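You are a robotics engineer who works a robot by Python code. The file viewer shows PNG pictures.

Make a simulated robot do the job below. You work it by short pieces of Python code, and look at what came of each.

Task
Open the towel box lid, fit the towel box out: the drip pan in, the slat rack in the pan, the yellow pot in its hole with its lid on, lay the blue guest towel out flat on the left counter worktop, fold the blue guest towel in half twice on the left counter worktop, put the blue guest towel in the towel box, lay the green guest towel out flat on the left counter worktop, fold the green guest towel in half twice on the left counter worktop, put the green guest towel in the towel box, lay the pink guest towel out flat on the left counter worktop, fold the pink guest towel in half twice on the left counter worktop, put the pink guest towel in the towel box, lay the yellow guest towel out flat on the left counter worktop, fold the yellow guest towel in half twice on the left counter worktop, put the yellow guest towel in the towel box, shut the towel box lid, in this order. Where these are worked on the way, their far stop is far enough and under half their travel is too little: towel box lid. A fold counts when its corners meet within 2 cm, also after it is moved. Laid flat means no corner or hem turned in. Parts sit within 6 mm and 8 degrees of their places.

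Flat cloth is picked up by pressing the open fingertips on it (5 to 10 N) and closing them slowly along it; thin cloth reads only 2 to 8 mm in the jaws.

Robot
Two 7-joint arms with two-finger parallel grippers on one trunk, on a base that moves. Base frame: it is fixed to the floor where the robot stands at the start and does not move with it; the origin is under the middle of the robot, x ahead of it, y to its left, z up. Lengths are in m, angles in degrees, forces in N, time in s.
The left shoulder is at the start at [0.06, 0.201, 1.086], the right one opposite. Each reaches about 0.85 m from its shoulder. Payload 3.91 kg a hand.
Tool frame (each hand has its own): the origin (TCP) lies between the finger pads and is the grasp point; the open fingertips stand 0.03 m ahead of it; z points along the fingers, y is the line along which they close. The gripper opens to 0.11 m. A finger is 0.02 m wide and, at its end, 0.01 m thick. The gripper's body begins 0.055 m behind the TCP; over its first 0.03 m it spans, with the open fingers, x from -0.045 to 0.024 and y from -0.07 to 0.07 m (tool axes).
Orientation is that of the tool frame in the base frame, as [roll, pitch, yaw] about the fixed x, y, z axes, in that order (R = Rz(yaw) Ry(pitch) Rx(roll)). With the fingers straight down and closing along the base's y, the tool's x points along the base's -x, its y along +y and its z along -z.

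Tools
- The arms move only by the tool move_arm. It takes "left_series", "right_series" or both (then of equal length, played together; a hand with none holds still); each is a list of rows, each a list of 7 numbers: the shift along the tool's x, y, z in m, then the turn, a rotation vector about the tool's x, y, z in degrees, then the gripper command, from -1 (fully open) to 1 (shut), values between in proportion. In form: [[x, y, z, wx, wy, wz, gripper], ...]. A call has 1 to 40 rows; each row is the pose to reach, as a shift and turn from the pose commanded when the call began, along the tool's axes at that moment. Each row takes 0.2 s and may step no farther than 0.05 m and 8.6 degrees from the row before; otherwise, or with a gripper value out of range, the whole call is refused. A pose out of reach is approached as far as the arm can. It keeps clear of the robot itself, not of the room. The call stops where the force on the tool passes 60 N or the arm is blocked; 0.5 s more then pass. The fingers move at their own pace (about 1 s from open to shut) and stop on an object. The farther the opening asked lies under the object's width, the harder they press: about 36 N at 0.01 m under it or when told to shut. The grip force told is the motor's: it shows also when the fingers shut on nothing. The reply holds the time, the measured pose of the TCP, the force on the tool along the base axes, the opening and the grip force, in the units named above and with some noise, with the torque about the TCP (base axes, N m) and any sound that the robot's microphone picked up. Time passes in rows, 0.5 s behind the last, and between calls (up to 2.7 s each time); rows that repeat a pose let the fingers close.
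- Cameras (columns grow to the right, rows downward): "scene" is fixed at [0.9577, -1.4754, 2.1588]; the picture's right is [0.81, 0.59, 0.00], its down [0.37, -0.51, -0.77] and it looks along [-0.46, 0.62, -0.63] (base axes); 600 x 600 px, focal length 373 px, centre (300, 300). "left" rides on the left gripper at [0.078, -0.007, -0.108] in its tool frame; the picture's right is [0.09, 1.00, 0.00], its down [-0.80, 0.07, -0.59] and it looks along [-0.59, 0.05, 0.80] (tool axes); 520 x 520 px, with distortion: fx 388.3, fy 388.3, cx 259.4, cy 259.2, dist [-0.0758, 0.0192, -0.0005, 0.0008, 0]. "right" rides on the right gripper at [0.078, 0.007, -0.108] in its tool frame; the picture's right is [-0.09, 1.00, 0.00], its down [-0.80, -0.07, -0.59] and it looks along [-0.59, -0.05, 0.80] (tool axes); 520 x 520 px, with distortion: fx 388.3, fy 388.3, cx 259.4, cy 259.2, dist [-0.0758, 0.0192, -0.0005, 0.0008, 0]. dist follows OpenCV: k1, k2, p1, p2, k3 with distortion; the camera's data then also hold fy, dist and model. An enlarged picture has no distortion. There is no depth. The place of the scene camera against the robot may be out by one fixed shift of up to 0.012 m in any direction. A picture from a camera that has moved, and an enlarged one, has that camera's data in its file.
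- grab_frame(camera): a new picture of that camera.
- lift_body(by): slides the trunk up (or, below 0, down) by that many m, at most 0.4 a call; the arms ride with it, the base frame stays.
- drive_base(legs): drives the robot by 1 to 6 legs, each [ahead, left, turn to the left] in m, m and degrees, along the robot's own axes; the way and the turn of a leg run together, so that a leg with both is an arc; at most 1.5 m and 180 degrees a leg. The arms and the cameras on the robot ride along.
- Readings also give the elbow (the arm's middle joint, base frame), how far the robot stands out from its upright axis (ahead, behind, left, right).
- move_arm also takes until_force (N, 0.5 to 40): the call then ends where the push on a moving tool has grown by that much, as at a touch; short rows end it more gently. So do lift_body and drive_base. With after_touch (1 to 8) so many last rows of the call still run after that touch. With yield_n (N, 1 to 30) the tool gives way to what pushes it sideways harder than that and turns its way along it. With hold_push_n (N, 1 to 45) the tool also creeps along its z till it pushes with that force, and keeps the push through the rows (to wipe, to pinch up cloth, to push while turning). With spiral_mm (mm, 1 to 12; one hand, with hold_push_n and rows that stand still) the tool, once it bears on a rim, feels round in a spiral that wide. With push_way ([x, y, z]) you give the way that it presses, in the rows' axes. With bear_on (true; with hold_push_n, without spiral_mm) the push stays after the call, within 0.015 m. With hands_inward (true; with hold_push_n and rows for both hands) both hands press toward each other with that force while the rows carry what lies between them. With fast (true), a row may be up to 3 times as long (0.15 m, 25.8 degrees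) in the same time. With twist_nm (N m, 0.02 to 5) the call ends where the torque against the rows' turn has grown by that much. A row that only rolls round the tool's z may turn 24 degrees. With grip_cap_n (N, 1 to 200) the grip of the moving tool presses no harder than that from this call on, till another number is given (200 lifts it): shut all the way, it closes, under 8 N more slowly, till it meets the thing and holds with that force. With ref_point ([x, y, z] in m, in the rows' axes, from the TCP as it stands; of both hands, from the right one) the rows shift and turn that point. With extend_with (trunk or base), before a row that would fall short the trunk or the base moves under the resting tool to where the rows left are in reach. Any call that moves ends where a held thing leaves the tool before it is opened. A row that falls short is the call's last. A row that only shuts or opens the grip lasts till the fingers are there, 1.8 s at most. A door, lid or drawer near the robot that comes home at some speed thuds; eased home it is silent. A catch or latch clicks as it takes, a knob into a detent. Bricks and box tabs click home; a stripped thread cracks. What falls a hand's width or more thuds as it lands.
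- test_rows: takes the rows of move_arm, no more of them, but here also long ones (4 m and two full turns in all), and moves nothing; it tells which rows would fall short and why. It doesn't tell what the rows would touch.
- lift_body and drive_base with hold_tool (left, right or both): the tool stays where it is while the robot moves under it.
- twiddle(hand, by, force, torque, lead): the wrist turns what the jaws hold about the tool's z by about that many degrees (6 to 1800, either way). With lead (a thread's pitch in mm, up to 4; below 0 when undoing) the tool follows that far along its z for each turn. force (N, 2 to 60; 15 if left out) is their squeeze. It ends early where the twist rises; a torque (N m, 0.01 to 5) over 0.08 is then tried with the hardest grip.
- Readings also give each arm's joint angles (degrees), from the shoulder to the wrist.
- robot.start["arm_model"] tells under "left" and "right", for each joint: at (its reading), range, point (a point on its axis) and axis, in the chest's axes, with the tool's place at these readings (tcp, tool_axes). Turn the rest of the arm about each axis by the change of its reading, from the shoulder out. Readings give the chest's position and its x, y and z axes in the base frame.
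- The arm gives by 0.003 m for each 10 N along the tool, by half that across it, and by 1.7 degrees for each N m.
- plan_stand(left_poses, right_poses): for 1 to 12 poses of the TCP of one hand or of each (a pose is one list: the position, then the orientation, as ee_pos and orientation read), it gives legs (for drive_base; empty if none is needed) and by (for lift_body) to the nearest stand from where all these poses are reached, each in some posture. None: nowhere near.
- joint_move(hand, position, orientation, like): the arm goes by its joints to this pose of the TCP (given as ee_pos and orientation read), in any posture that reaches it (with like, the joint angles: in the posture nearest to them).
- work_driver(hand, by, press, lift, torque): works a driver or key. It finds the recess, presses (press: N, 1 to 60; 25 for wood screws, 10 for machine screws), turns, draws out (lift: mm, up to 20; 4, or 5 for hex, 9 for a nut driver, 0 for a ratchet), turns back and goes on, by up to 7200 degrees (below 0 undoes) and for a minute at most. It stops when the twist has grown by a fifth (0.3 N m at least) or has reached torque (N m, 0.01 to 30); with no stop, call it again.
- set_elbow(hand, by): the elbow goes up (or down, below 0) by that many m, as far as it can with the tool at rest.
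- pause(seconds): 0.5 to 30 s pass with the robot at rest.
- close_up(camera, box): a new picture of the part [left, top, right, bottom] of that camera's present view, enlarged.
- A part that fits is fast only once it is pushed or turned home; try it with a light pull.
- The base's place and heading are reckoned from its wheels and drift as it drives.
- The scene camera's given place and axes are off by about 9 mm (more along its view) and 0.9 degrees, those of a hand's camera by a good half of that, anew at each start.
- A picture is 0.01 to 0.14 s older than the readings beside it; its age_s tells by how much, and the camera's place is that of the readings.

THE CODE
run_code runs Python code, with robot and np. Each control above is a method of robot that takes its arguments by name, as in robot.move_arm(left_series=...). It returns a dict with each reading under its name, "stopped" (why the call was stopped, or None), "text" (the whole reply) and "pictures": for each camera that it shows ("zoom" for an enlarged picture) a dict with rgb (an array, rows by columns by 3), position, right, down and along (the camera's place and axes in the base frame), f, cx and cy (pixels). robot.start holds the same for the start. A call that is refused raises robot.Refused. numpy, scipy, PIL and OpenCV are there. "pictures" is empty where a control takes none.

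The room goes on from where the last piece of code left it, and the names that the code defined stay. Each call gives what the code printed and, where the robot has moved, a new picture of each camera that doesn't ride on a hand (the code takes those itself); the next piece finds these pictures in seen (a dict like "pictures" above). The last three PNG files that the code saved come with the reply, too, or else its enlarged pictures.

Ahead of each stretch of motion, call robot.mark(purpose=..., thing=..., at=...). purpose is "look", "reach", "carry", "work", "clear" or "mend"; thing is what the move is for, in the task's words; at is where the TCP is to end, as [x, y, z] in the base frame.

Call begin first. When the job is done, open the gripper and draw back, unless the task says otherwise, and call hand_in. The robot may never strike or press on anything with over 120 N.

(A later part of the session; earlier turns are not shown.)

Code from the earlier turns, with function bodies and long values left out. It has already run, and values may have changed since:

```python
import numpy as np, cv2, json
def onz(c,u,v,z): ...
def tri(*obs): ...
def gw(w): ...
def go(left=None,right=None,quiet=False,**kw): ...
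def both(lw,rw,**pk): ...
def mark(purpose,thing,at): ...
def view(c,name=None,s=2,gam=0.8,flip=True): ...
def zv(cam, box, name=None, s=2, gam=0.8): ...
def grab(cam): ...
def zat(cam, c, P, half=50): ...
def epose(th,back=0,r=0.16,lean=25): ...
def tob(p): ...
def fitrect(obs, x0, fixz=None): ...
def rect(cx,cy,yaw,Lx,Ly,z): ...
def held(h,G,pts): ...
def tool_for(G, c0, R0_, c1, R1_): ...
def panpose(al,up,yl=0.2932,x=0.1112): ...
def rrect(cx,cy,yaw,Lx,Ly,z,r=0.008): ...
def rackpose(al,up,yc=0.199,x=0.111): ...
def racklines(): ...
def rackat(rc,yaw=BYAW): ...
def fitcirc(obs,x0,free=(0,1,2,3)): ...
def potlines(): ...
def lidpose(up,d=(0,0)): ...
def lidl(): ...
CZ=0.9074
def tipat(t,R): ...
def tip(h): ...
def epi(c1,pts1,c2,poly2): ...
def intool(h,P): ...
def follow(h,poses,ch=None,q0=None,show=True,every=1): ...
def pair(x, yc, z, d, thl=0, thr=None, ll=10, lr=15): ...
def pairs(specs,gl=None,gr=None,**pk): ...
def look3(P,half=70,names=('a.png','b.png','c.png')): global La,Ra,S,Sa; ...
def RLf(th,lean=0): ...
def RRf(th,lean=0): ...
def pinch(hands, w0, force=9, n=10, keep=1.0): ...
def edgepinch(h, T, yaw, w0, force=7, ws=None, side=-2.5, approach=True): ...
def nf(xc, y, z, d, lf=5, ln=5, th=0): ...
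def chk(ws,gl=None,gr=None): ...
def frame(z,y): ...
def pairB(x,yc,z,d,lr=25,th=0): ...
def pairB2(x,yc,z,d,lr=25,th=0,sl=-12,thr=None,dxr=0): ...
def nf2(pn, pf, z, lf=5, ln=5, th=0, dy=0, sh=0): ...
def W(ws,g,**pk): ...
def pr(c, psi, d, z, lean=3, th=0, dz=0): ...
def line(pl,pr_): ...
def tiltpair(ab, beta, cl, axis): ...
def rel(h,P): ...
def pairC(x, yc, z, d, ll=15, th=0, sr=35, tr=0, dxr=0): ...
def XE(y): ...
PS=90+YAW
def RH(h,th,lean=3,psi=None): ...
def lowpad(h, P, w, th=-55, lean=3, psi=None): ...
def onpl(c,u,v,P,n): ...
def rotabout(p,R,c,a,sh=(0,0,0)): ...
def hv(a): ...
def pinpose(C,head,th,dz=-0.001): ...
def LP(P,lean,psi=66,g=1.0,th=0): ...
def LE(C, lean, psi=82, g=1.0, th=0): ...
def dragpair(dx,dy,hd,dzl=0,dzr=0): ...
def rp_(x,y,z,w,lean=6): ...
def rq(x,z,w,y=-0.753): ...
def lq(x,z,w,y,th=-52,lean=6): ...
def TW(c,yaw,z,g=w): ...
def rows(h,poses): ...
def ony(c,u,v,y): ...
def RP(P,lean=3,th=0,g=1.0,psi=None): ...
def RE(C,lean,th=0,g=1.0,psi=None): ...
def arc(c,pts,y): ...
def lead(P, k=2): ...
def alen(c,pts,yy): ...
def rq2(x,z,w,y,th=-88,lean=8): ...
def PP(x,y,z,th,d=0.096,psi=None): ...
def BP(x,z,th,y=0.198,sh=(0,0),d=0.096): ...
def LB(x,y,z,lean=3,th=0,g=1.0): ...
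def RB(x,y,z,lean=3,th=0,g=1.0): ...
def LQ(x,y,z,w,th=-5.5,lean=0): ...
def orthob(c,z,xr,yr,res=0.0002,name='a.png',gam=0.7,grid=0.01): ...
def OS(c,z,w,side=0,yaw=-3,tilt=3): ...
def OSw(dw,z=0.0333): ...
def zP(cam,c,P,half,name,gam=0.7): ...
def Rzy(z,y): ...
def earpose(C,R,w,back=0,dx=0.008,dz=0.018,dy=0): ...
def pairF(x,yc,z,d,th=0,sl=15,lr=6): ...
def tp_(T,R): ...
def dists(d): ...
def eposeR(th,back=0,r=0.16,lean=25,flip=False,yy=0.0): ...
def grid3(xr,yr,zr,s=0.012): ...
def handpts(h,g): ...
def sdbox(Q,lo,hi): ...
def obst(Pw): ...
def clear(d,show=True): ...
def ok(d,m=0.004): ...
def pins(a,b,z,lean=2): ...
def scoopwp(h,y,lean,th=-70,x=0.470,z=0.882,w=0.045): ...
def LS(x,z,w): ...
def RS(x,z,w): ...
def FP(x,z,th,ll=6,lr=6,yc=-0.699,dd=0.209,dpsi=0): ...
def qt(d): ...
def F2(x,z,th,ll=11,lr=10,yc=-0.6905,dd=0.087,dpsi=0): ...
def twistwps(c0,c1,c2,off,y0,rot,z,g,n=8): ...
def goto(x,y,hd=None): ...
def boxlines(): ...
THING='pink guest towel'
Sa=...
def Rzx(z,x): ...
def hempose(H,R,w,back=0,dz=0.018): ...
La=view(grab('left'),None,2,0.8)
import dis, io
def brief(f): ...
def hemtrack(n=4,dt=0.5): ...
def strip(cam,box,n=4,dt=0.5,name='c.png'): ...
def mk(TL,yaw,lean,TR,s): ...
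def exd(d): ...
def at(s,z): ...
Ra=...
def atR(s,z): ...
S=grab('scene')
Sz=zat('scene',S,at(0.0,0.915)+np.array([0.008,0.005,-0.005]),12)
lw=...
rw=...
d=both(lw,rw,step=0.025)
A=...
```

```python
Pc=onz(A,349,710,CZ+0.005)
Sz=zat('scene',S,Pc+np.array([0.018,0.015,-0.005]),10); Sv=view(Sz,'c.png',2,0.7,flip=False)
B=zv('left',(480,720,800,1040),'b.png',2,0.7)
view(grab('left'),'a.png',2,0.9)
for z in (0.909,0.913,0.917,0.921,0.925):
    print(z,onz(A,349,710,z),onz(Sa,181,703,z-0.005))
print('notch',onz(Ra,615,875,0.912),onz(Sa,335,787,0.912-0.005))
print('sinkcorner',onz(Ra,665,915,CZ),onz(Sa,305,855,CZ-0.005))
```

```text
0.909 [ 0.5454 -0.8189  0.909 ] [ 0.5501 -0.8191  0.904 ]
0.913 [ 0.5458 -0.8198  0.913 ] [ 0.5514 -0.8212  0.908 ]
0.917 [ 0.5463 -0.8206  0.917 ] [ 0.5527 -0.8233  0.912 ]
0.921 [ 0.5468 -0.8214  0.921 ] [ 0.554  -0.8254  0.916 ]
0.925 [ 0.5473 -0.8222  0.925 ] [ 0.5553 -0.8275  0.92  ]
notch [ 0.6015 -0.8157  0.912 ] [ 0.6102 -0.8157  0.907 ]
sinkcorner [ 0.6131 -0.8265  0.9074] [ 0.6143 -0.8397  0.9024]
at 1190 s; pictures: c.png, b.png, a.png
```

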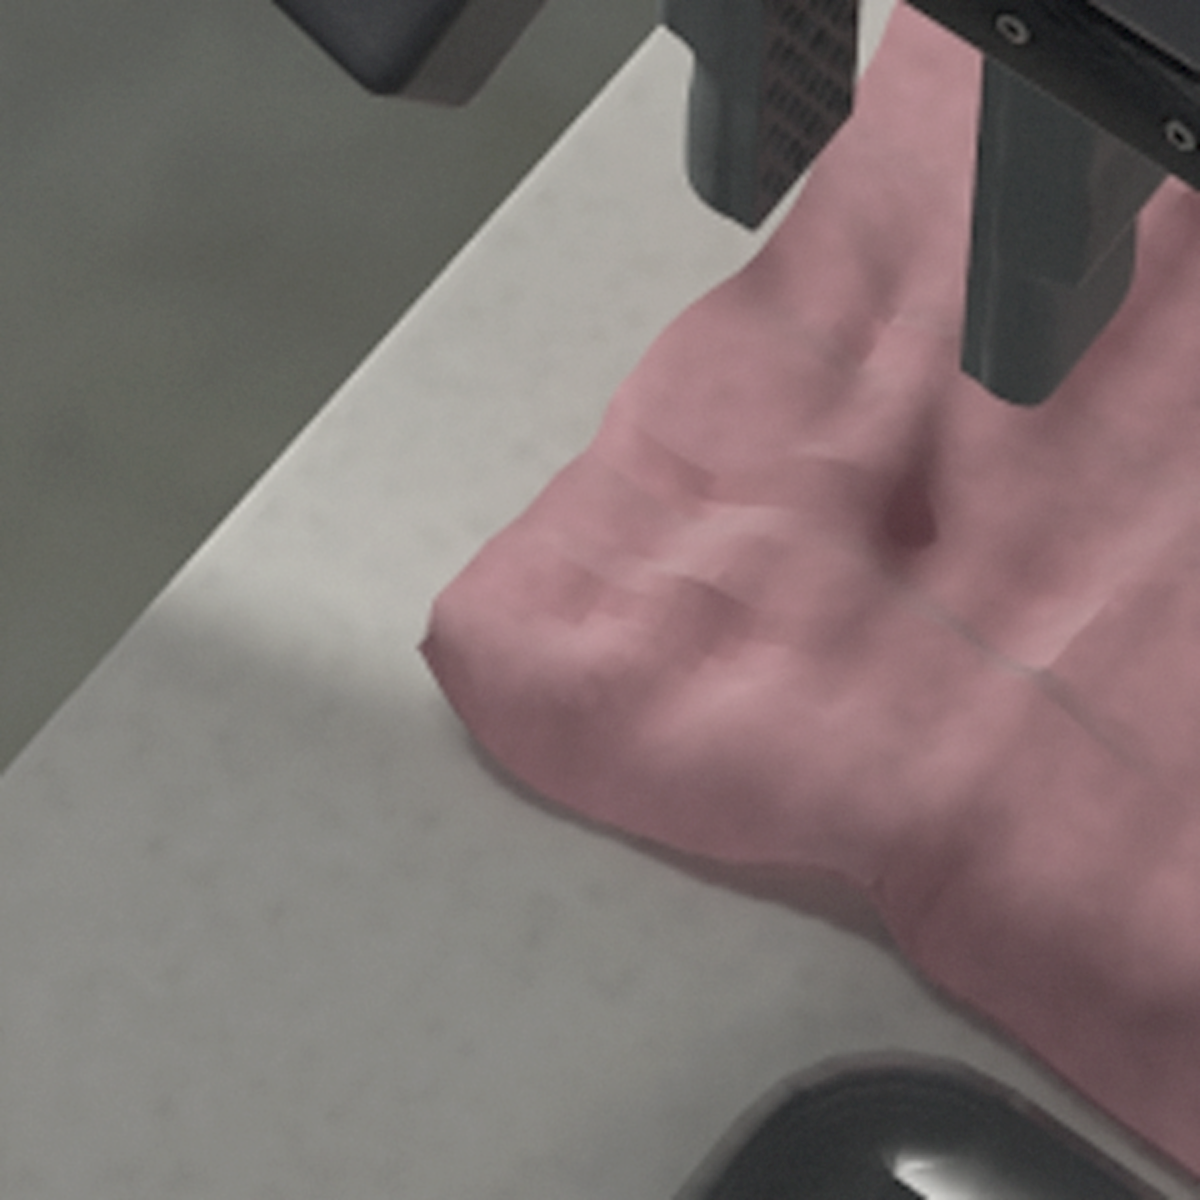

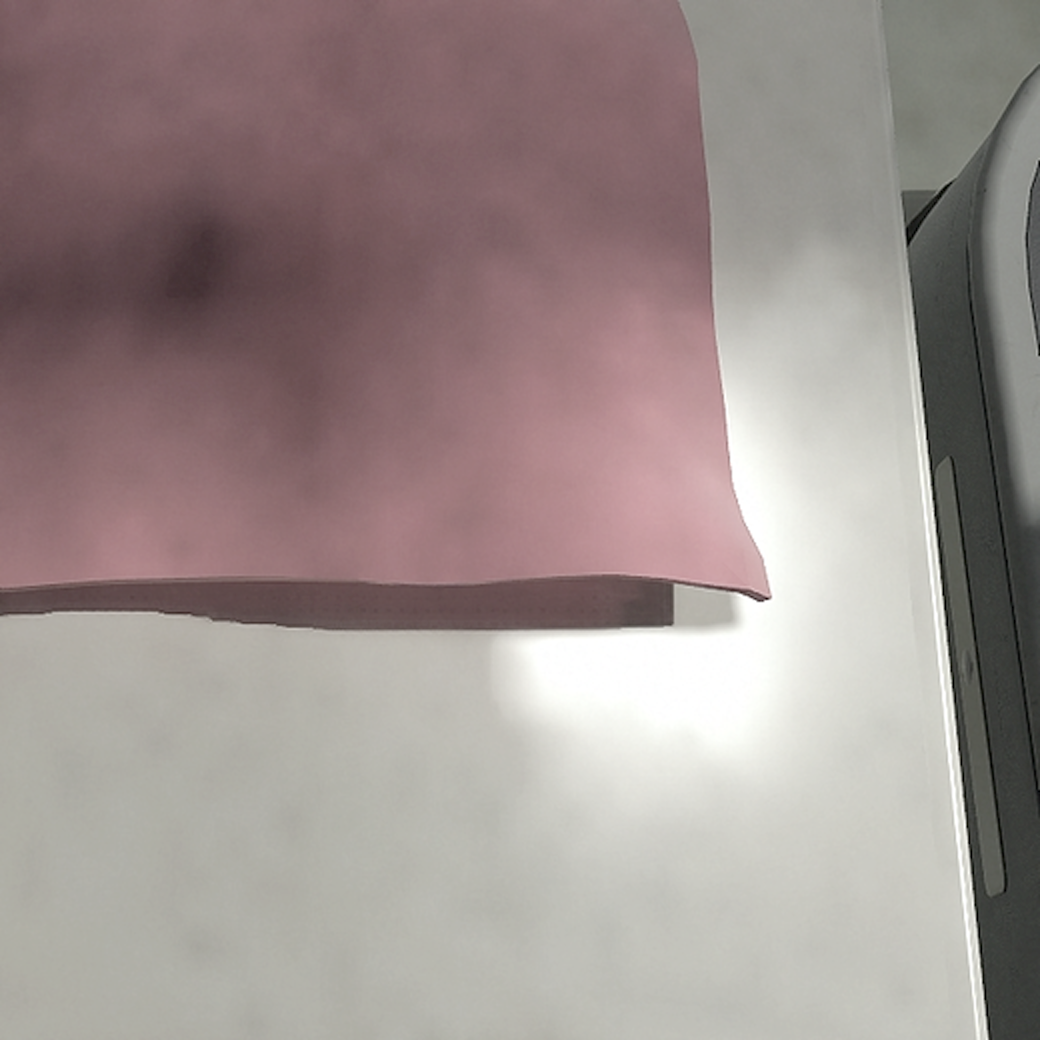

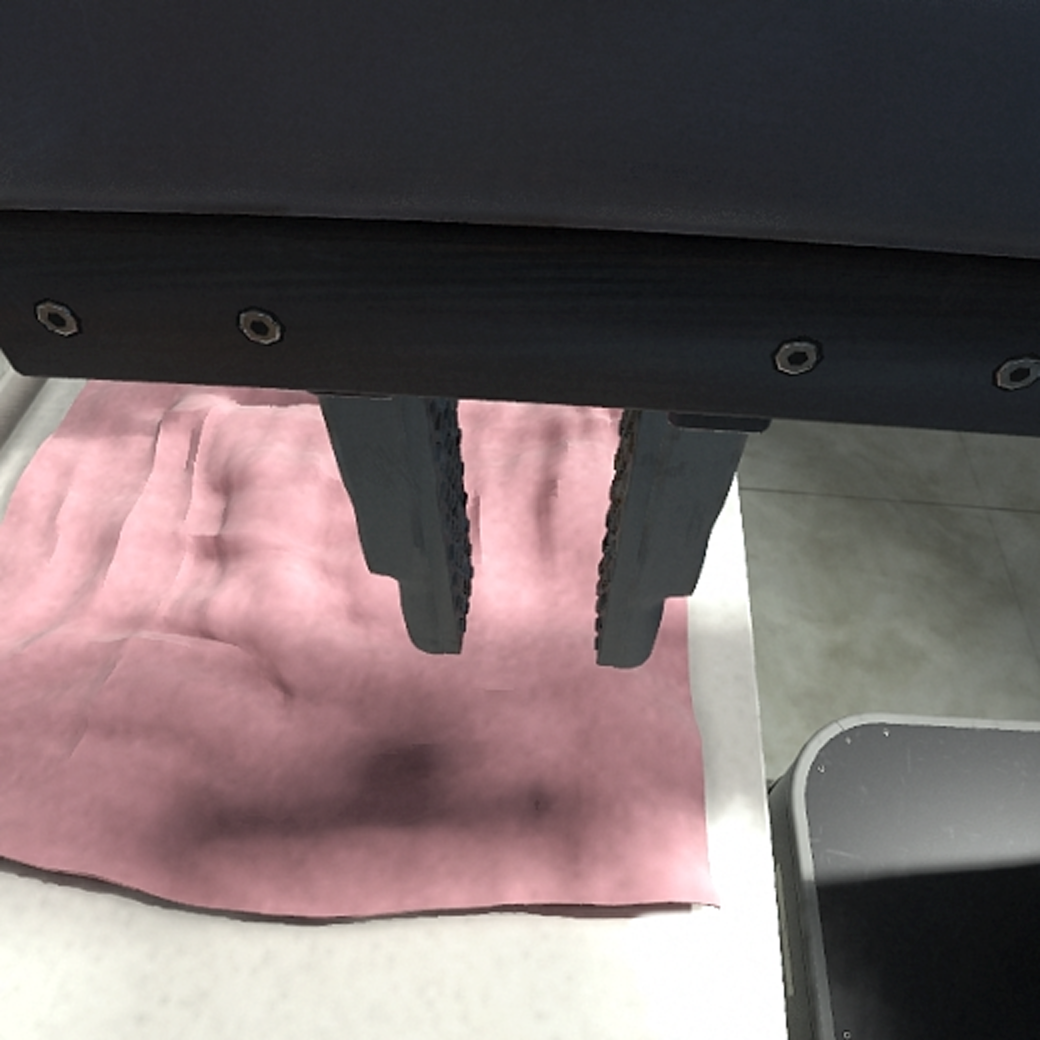

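```python
off=np.array([0.0075,0.0,0])
NL=onz(B,770,600,CZ+0.004); NR=onz(A,349,710,CZ+0.012)
print('NL',NL,'NR',NR)
for nm,uv in (('NL',(528,246)),('FL',(1137,594)),('FR',(783,1136)),('NR',(181,703))):
    print(nm,onz(Sa,*uv,CZ+0.002-0.005)-off)
print('near hem',[onz(Ra,*uv,CZ+0.003) for uv in ((393,880),(397,750),(406,690))],onz(La,690,650,CZ+0.003),onz(La,708,850,CZ+0.003))
print('edge',onz(Ra,293,900,CZ),onz(La,775,900,CZ))
print(pins(np.array([0.59,-0.63]),np.array([0.585,-0.78]),(0.9119,0.910)) if False else '')
dis.dis(pins)
```

```text
NL [ 0.5422 -0.5919  0.9114] NR [ 0.5466 -0.8211  0.9194]
NL [ 0.5388 -0.5847  0.9044]
FL [ 0.787  -0.5863  0.9044]
FR [ 0.7795 -0.8307  0.9044]
NR [ 0.5427 -0.8194  0.9044]
near hem [array([ 0.5432, -0.8087,  0.9104]), array([ 0.5458, -0.7725,  0.9104]), array([ 0.5493, -0.7536,  0.9104])] [ 0.5437 -0.6666  0.9104] [ 0.544  -0.6064  0.9104]
edge [ 0.516  -0.8098  0.9074] [ 0.5269 -0.5949  0.9074]

  2           RESUME                   0
              LOAD_GLOBAL              1 (LP + NULL)
              LOAD_FAST                0 (a)
              LOAD_CONST               1 (0)
              BINARY_SUBSCR
              LOAD_FAST                0 (a)
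              LOAD_CONST               2 (1)
              BINARY_SUBSCR
              LOAD_FAST                2 (z)
              BUILD_LIST               3
              LOAD_FAST                3 (lean)
              LOAD_GLOBAL              2 (PS)
              CALL                     3
              LOAD_GLOBAL              5 (RP + NULL)
              LOAD_FAST                1 (b)
              LOAD_CONST               1 (0)
              BINARY_SUBSCR
              LOAD_FAST                1 (b)
              LOAD_CONST               2 (1)
              BINARY_SUBSCR
              LOAD_FAST                2 (z)
              BUILD_LIST               3
              LOAD_FAST                3 (lean)
              CALL                     2
              BUILD_TUPLE              2
              RETURN_VALUE
at 1190 s; pictures: none, as the robot has not moved
```

```python
a0=np.array([0.593,-0.637]); b0=np.array([0.593,-0.777])
G0=gw(0.0005)
def pn(a,b,zl,zr): return (LP([a[0],a[1],zl],2,psi=PS,g=G0),RP([b[0],b[1],zr],2,g=G0))
w1=pn(a0,b0,0.93,0.93); w2=pn(a0,b0,0.9165,0.916); w3=pn(a0,b0,0.9100,0.9098)
d=both([w1[0],w2[0]],[w1[1],w2[1]],step=0.02)
d={'left':list(d['left'])+[w3[0]]*2,'right':list(d['right'])+[w3[1]]*2}
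mark('reach',THING,w3[0][0])
go(**d); print(tip('left'),tip('right'))
```

```text
t=1191.1 stop=None
 l p=[0.5913, -0.6359, 0.9416] o=[179.9, 1.8, 87.5] F=[-0.5, 0.5, 3.2] M=[0.04, -0.01, 0.0] w=0.0000 gf=27.7 q=[-34.4, 51.5, -33.6, 85.1, 9.7, 52.6, -85.6]
 r p=[0.5913, -0.7787, 0.9412] o=[-179.9, 2.2, -92.4] F=[0.1, 0.7, 0.1] M=[-0.11, 0.04, 0.0] w=0.0000 gf=26.9 q=[-40.5, 57.1, -36.5, 80.2, 15.8, 55.2, -82.1]
  >> left joints allow a turn about the tool's z of: [120.0, -150.0] | right joints allow a turn about the tool's z of: [280.0, -130.0]
[ 0.5913 -0.6368  0.9116] [ 0.5914 -0.7776  0.9112]
at 1191 s; pictures: scene
```

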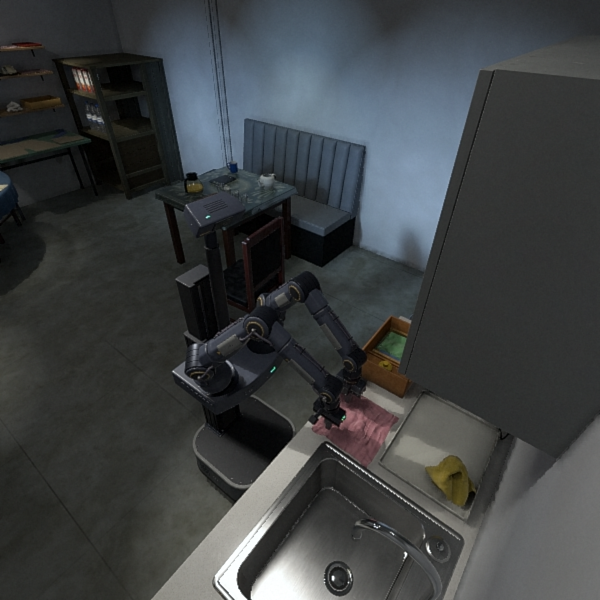

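```python
a1=a0+np.array([-0.0445,0.0085]); b1=b0+np.array([-0.052,0.0075])
ws=[pn(a0+(a1-a0)*s,b0+(b1-b0)*s,0.9102,0.9088) for s in (0.0,0.08,0.28,0.52,0.76,0.93,1.0)]
mark('work',THING,ws[-1][0][0])
go(left=[w[0] for w in ws],right=[w[1] for w in ws]); print(tip('left'),tip('right'))
look3(np.array([0.60,-0.70,0.92]),55)
```

```text
t=1192.7 stop=None
 l p=[0.5466, -0.6273, 0.9416] o=[179.9, 1.8, 87.5] F=[0.3, 0.0, 3.1] M=[-0.04, -0.04, 0.0] w=0.0000 gf=27.9 q=[-37.5, 46.1, -34.2, 96.2, 8.1, 47.1, -84.8]
 r p=[0.5394, -0.771, 0.941] o=[-179.6, 2.2, -92.4] F=[1.0, 0.5, 4.1] M=[-0.16, 0.01, 0.01] w=0.0000 gf=27.2 q=[-46.1, 52.0, -36.5, 92.4, 14.8, 48.9, -80.0]
  >> left joints allow a turn about the tool's z of: [130.0, -130.0] | right joints allow a turn about the tool's z of: [190.0, -140.0]
[ 0.5466 -0.6282  0.9116] [ 0.5397 -0.7699  0.911 ]
at 1193 s; pictures: scene, a.png, b.png, c.png
```

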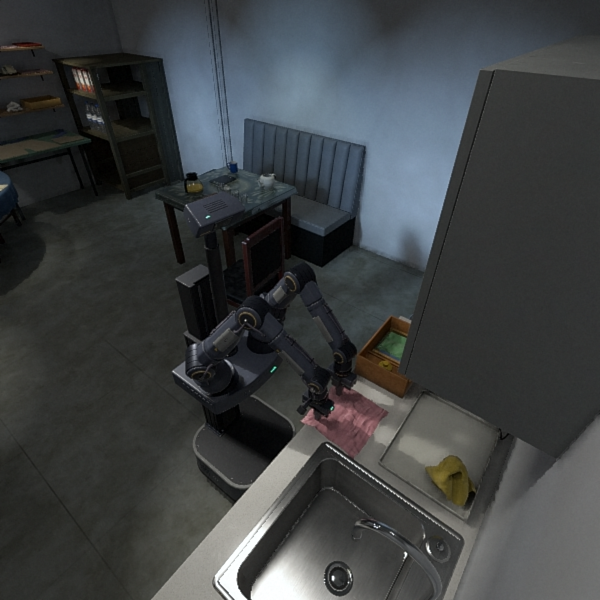

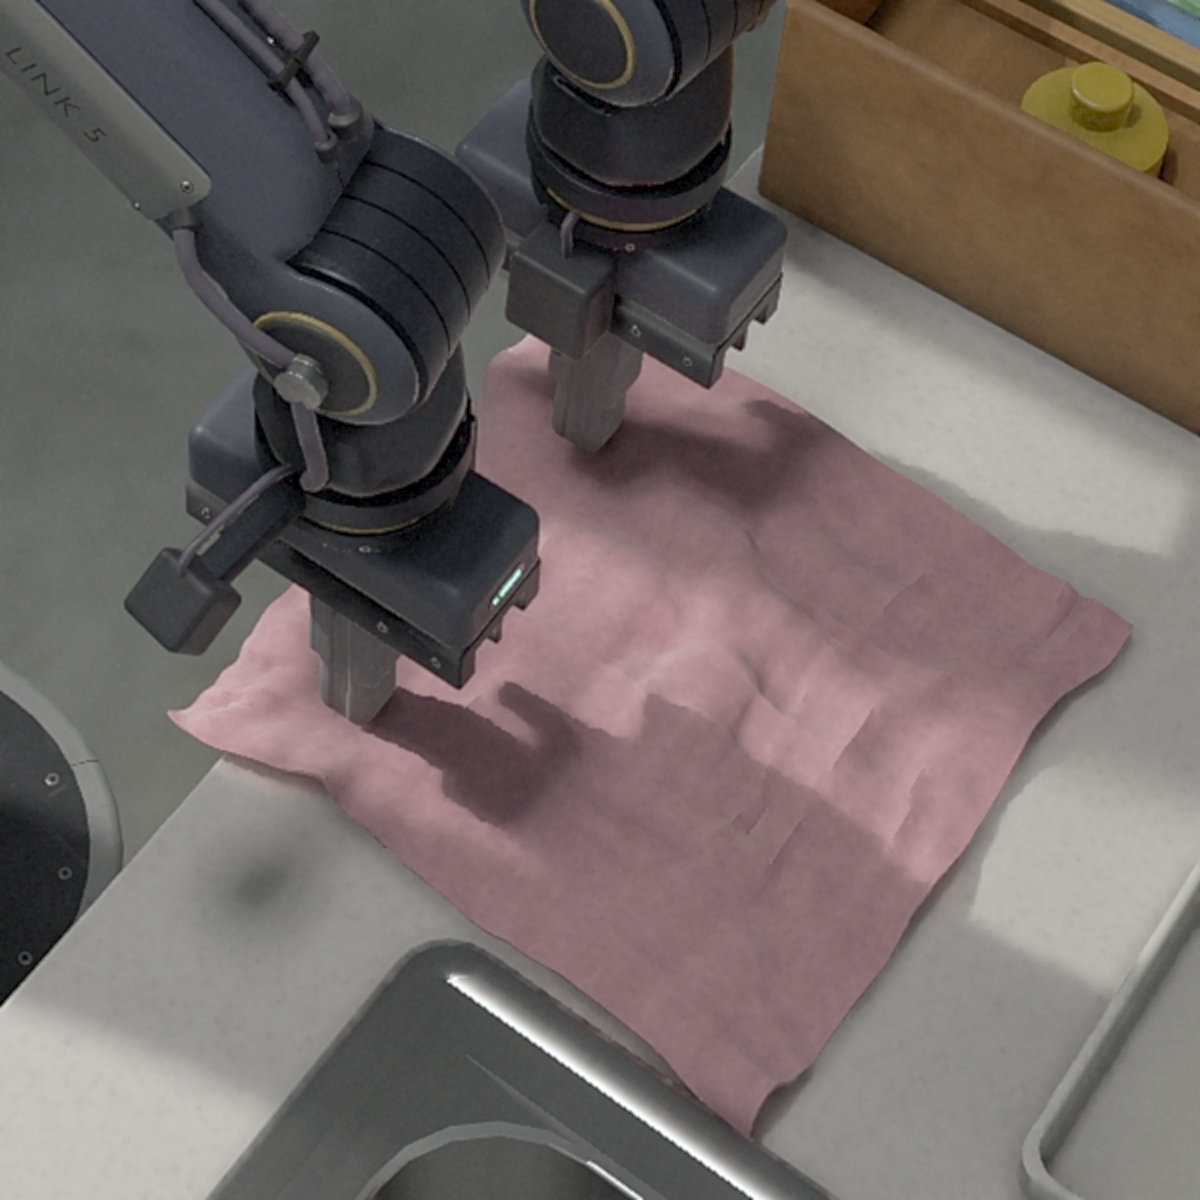

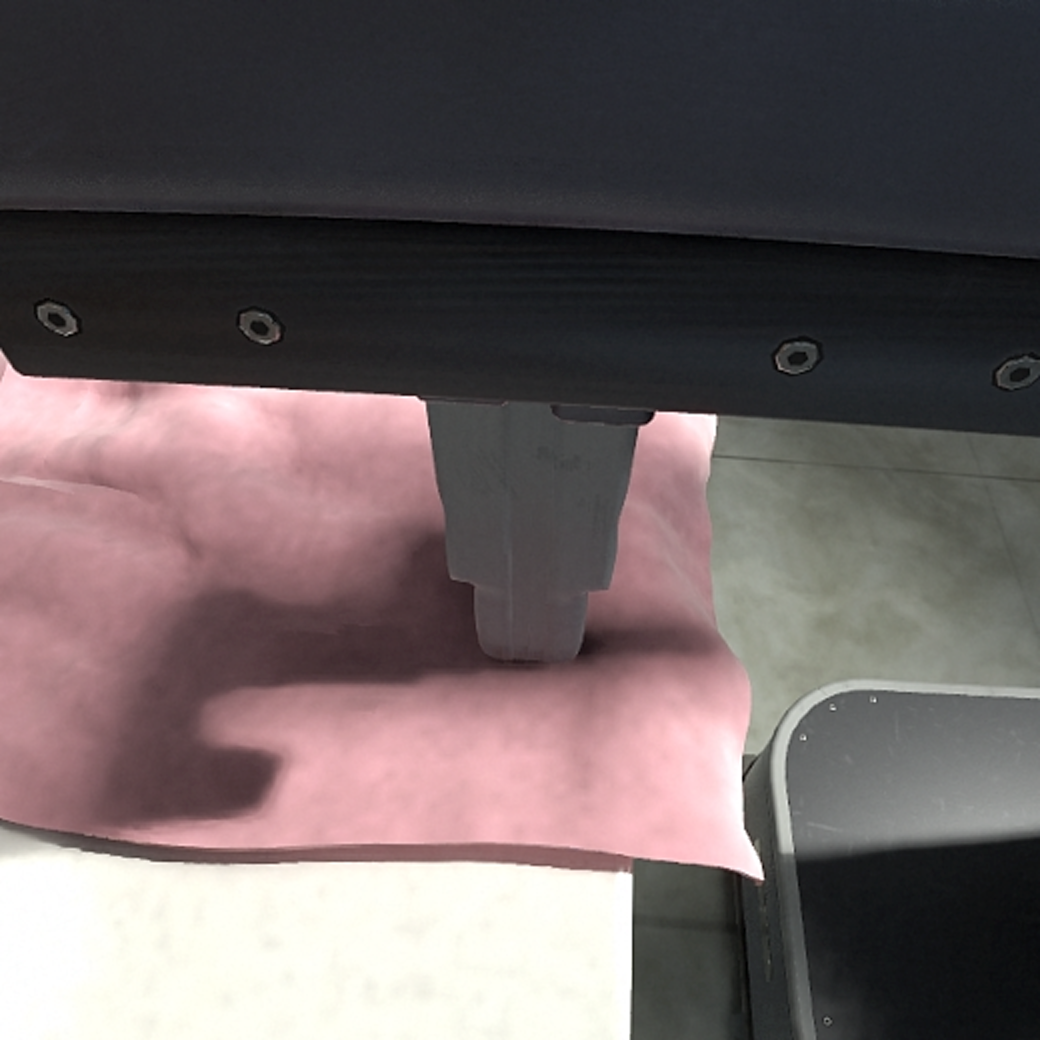

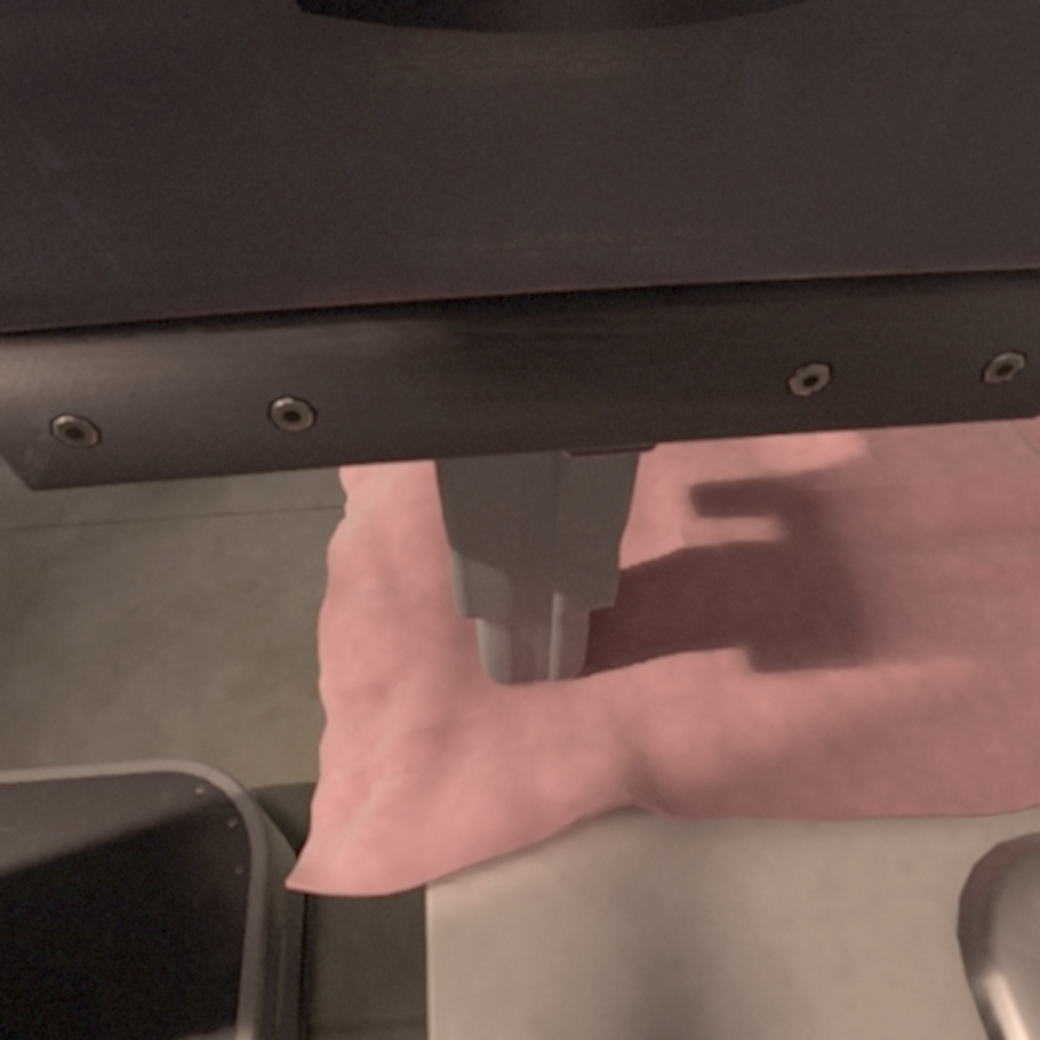

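```python
La0,Ra0,Sa0=La,Ra,Sa
NL=onz(La,763,882,0.908); NR=onz(Ra,286,885,0.911); print(NL,NR,XE(NL[1]),XE(NR[1]))
for nm,uv in (('FL',(1132,627)),('FR',(752,1135))): print(nm,onz(Sa,*uv,CZ+0.002-0.005)-off)
yL=NL[1]-0.013; yR=NR[1]+0.013
lw=scoopwp('left',yL,16,x=0.474,z=0.880); rw=scoopwp('right',yR,10,x=0.468,z=0.880)
for w in lw: print(np.round(w[0]+0.03*w[1][:,2],4),round(w[2],2))
d=both(lw,rw,step=0.028)
if ok(d):
    mark('reach',THING,lw[-1][0])
    go(**d)
    look3(np.array([0.52,-0.70,0.91]),50)
```

```text
[ 0.5051 -0.5795  0.908 ] [ 0.4916 -0.8119  0.911 ] 0.5278808455849058 0.5181187960864617
FL [ 0.7434 -0.586   0.9044]
FR [ 0.7283 -0.8287  0.9044]
[ 0.5485 -0.6285  0.9402] 1.0
[ 0.4973 -0.593   0.9536] 0.45
[ 0.4656 -0.5929  0.9199] 0.18
[ 0.4817 -0.5928  0.9011] 0.18
clearance mm: l fingers-counter 18 (row 0), r fingers-counter 17 (row 0)
every row is in reach
t=1197.4 stop=None
 l p=[0.454, -0.5839, 0.9109] o=[109.1, 5.3, 72.7] F=[0.3, 0.7, 0.3] M=[-0.02, 0.06, -0.1] w=0.0450 gf=0.0 q=[11.1, 58.4, -4.0, 148.3, -22.2, -92.3, -112.5]
 r p=[0.4458, -0.804, 0.9117] o=[-109.7, 3.4, -82.8] F=[1.1, 0.3, -0.6] M=[-0.01, 0.01, -0.04] w=0.0461 gf=0.1 q=[-17.9, 66.5, 2.0, 145.1, 15.6, -99.0, -100.9]
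  >> left joints allow a turn about the tool's z of: [130.0, -270.0] | right joints allow a turn about the tool's z of: [220.0, -130.0]
at 1197 s; pictures: scene, a.png, b.png, c.png
```

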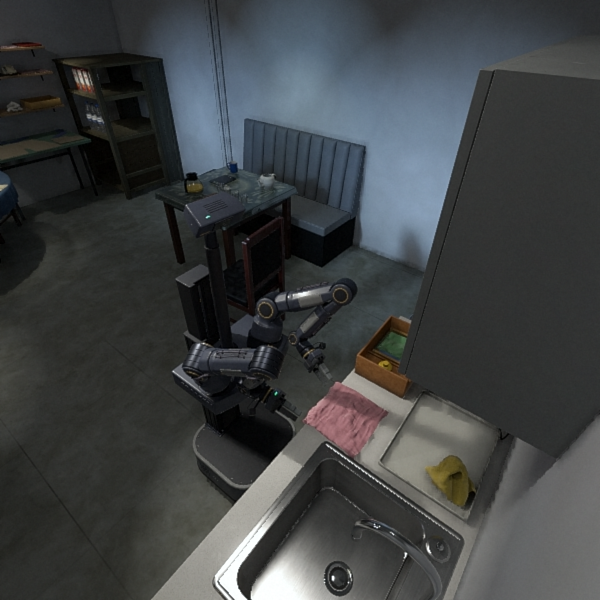

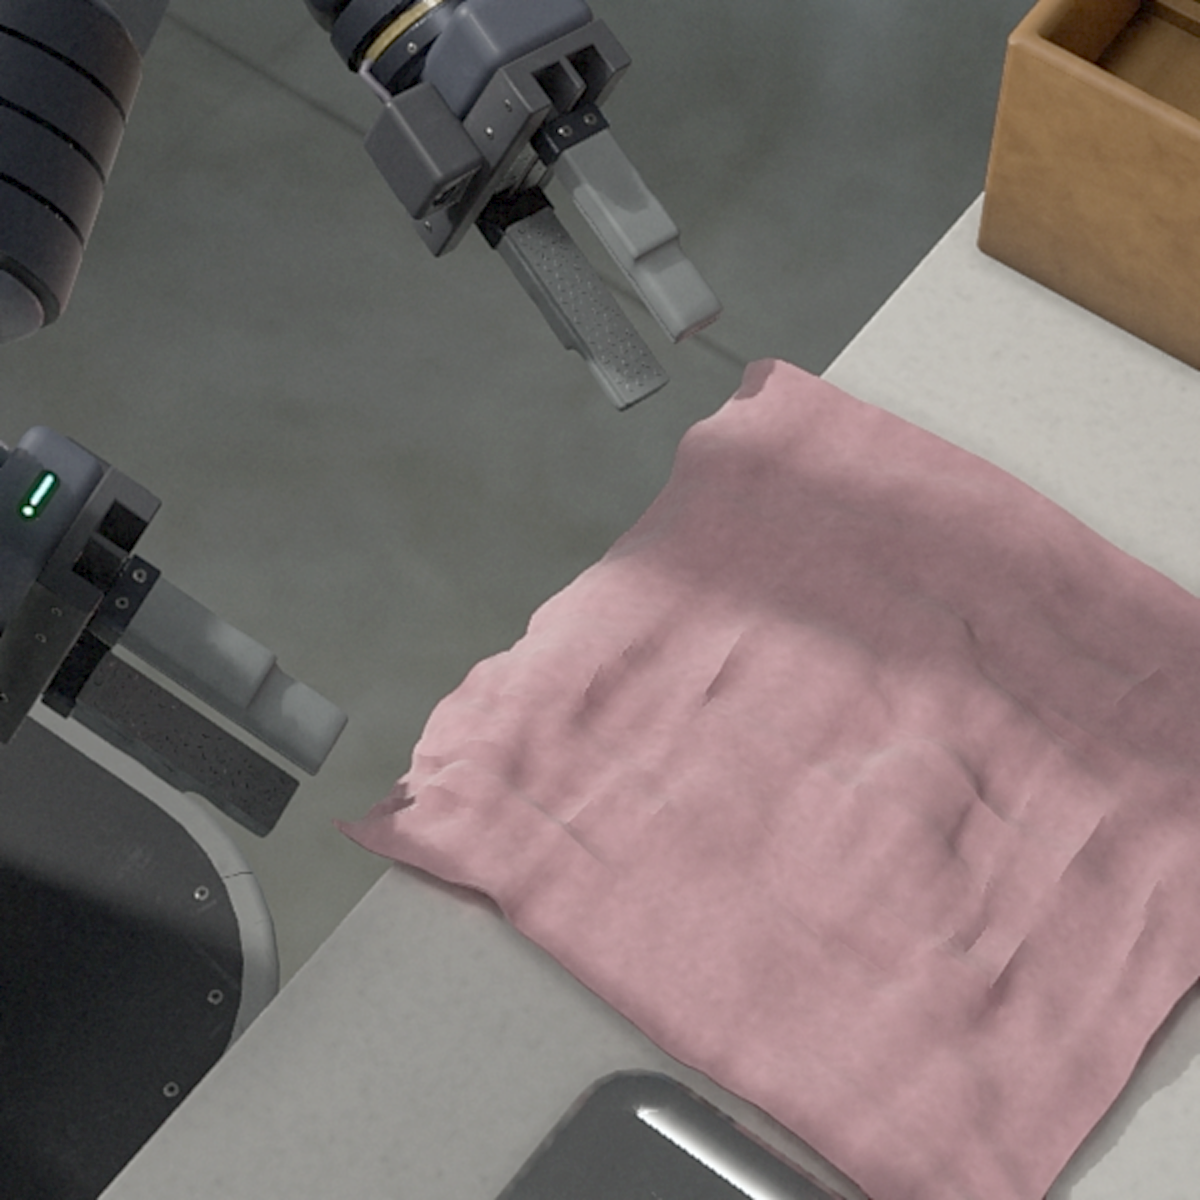

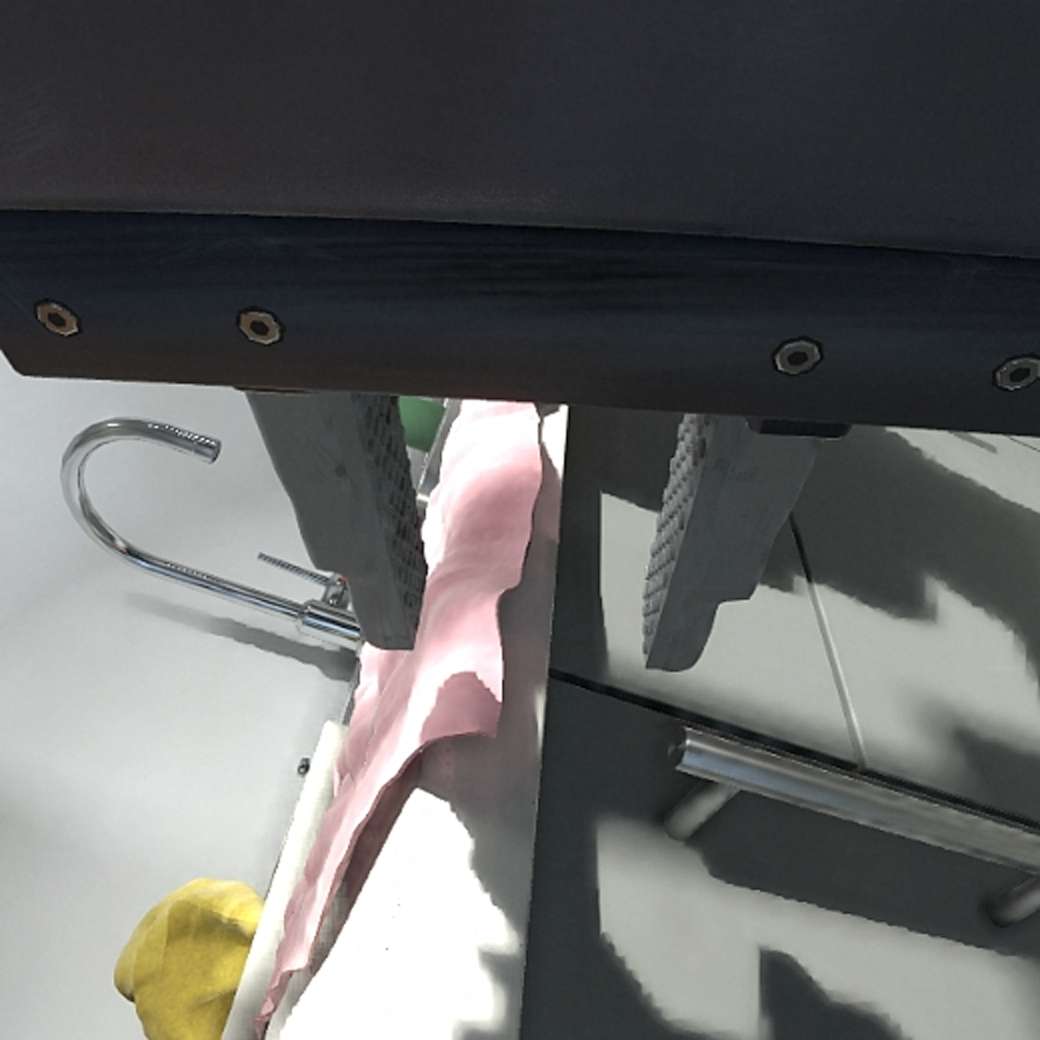

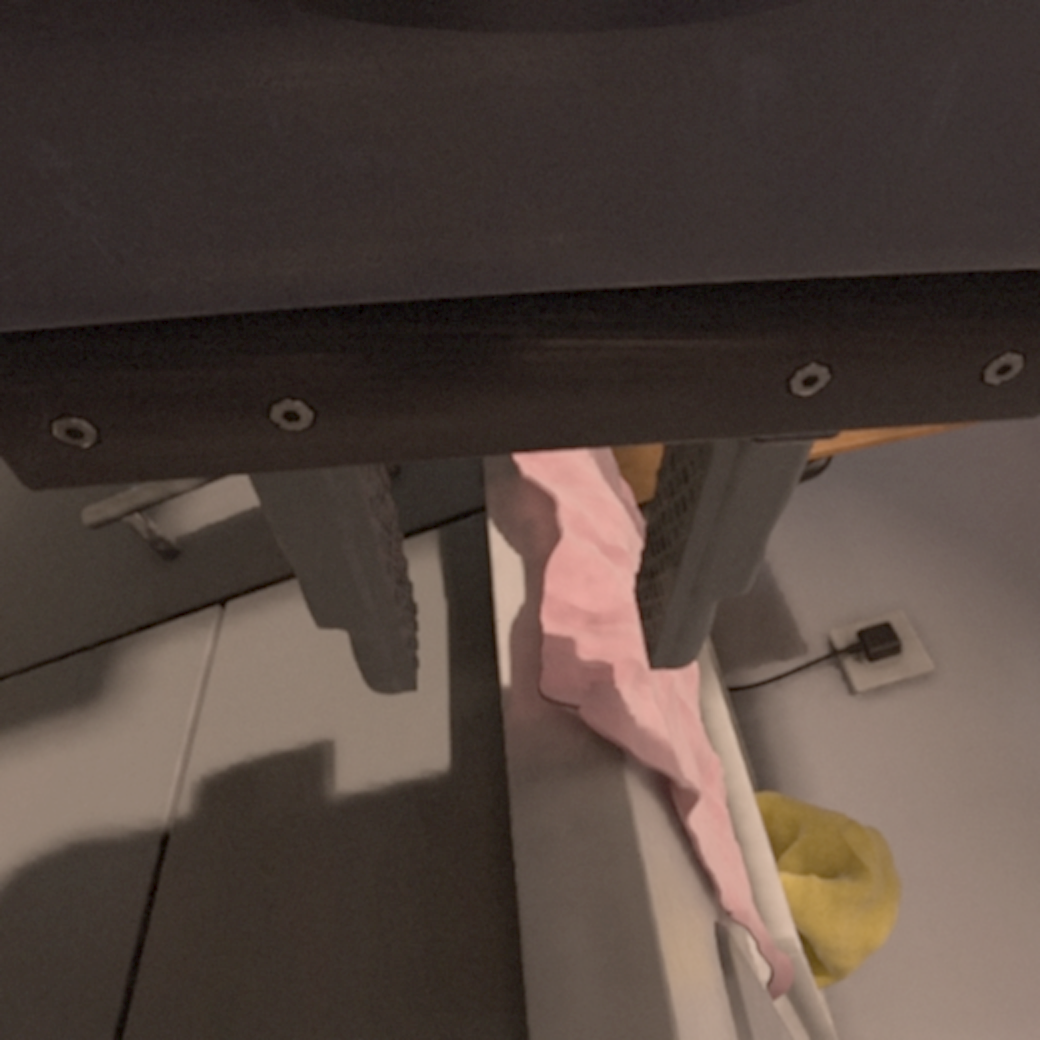

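```python
NL,r1=tri((La0,763,882),(La,495,737)); NR,r2=tri((Ra0,286,885),(Ra,578,708)); print(NL,r1,NR,r2)
print(rel('left',NL),rel('right',NR))
A=zv('right',(480,560,720,800),'a.png',2,0.7)
B=zv('left',(380,580,620,820),'b.png',2,0.7)
```

```text
[ 0.5032 -0.5808  0.8996] [0.0007, 0.0007] [ 0.4897 -0.8094  0.9058] [0.0012, 0.0012]
[18.5  6.  16.7] [11.2 -9.5 12.1]
at 1197 s; pictures: a.png, b.png
```

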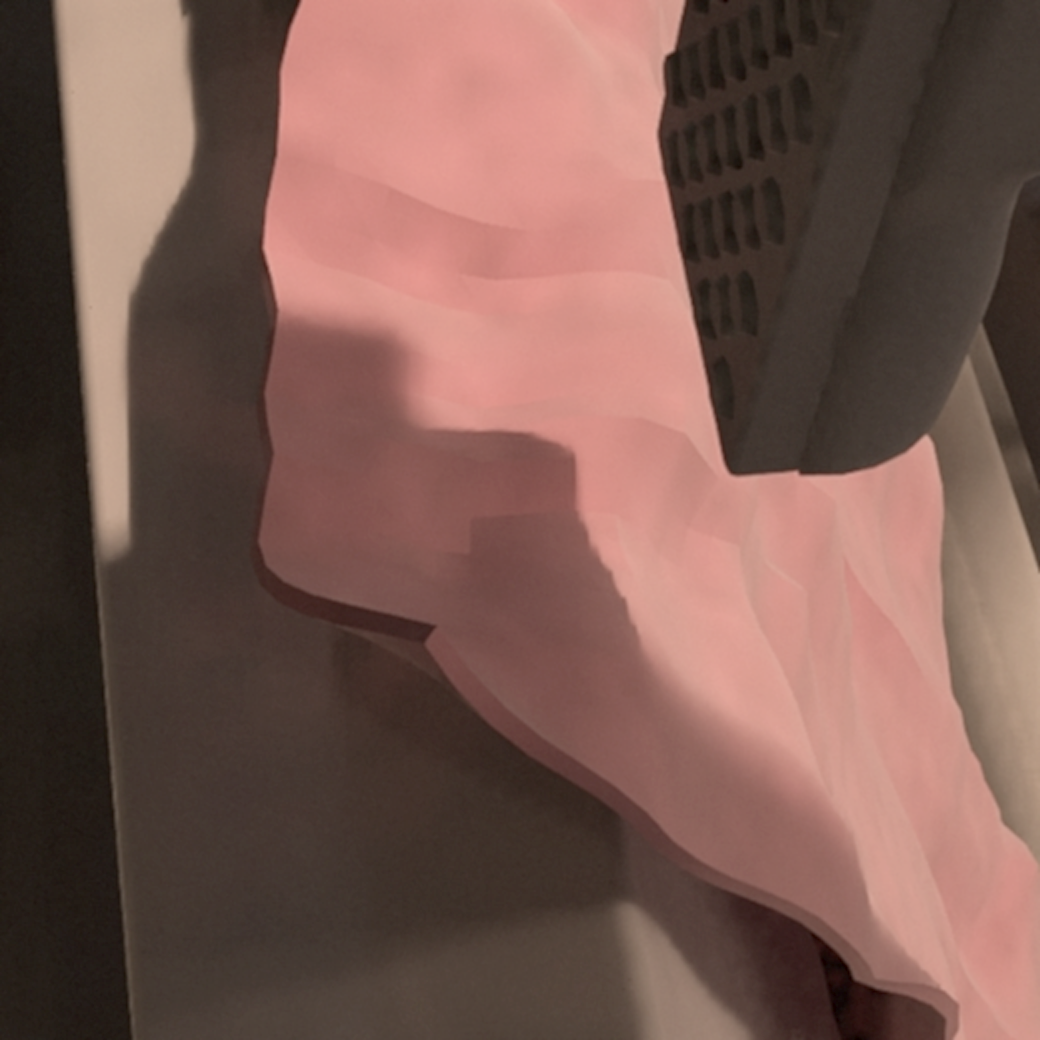

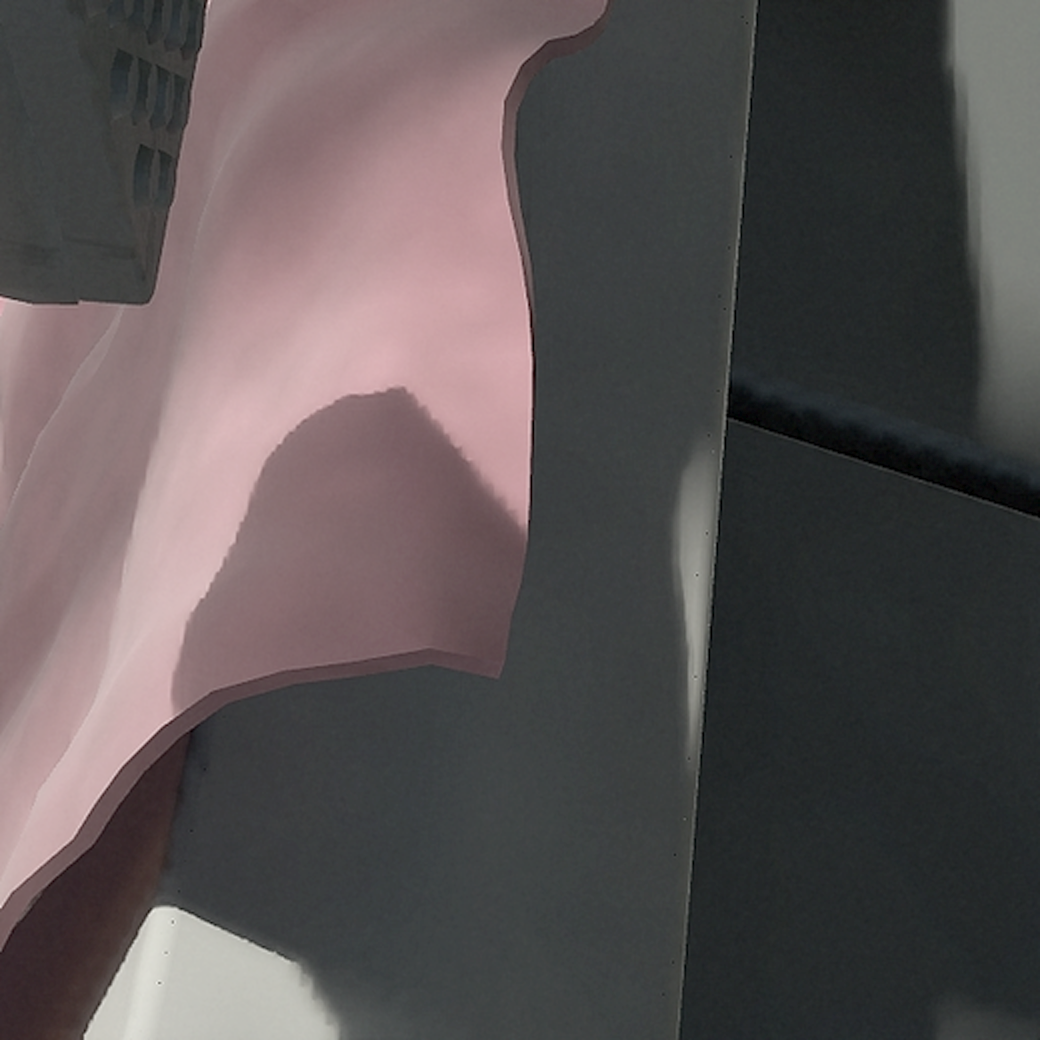

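```python
def scoop(h,y,lean,w0=0.045,z0=0.881,th=-70,th2=None,gapx=0.007,wend=0.013):
    xe=XE(y); th2=th if th2 is None else th2
    return [lowpad(h,[xe-0.022,y,z0],w0,th,lean),lowpad(h,[xe-gapx-0.001,y,z0+0.003],w0,th,lean),
            lowpad(h,[xe-gapx,y,0.897],(w0+wend)/2,(th+th2)/2,lean),lowpad(h,[xe-gapx,y,0.909],wend,th2,lean)]
yL=-0.5935; yR=-0.799
lw=scoop('left',yL,16); rw=scoop('right',yR,10)
d=both(lw,rw,step=0.01)
d={h:lead(d[h],1) for h in d}
print(len(d['left']),[round((1-w[2])*0.055,4) for w in d['left']])
if ok(d,-0.001):
    mark('reach',THING,lw[-1][0])
    go(**d)
    A=zv('right',(380,480,740,840),'a.png',2,0.7)
    B=zv('left',(340,480,700,840),'b.png',2,0.7)
    S=grab('scene'); Sz=zat('scene',S,np.array([0.53,-0.695,0.91]),40); Sv=view(Sz,'c.png',2,0.7,flip=False)
```

```text
7 [0.045, 0.045, 0.045, 0.0448, 0.0236, 0.013, 0.013]
clearance mm: l fingers-counter 3 (row 5), r fingers-counter 4 (row 5)
every row is in reach
t=1199.3 stop=None
 l p=[0.4947, -0.584, 0.9249] o=[109.2, 5.4, 72.7] F=[-0.1, 0.9, 0.2] M=[-0.03, 0.02, -0.11] w=0.0130 gf=0.0 q=[8.5, 50.2, -2.6, 143.3, -19.1, -79.7, -108.0]
 r p=[0.4841, -0.803, 0.9261] o=[-109.7, 3.4, -82.7] F=[0.8, 0.4, -1.2] M=[-0.01, -0.07, -0.08] w=0.0130 gf=0.1 q=[-17.0, 58.6, 1.2, 140.8, 14.1, -87.0, -103.8]
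  >> left joints allow a turn about the tool's z of: [130.0, -360.0] | right joints allow a turn about the tool's z of: [360.0, -140.0]
at 1199 s; pictures: scene, a.png, b.png, c.png
```

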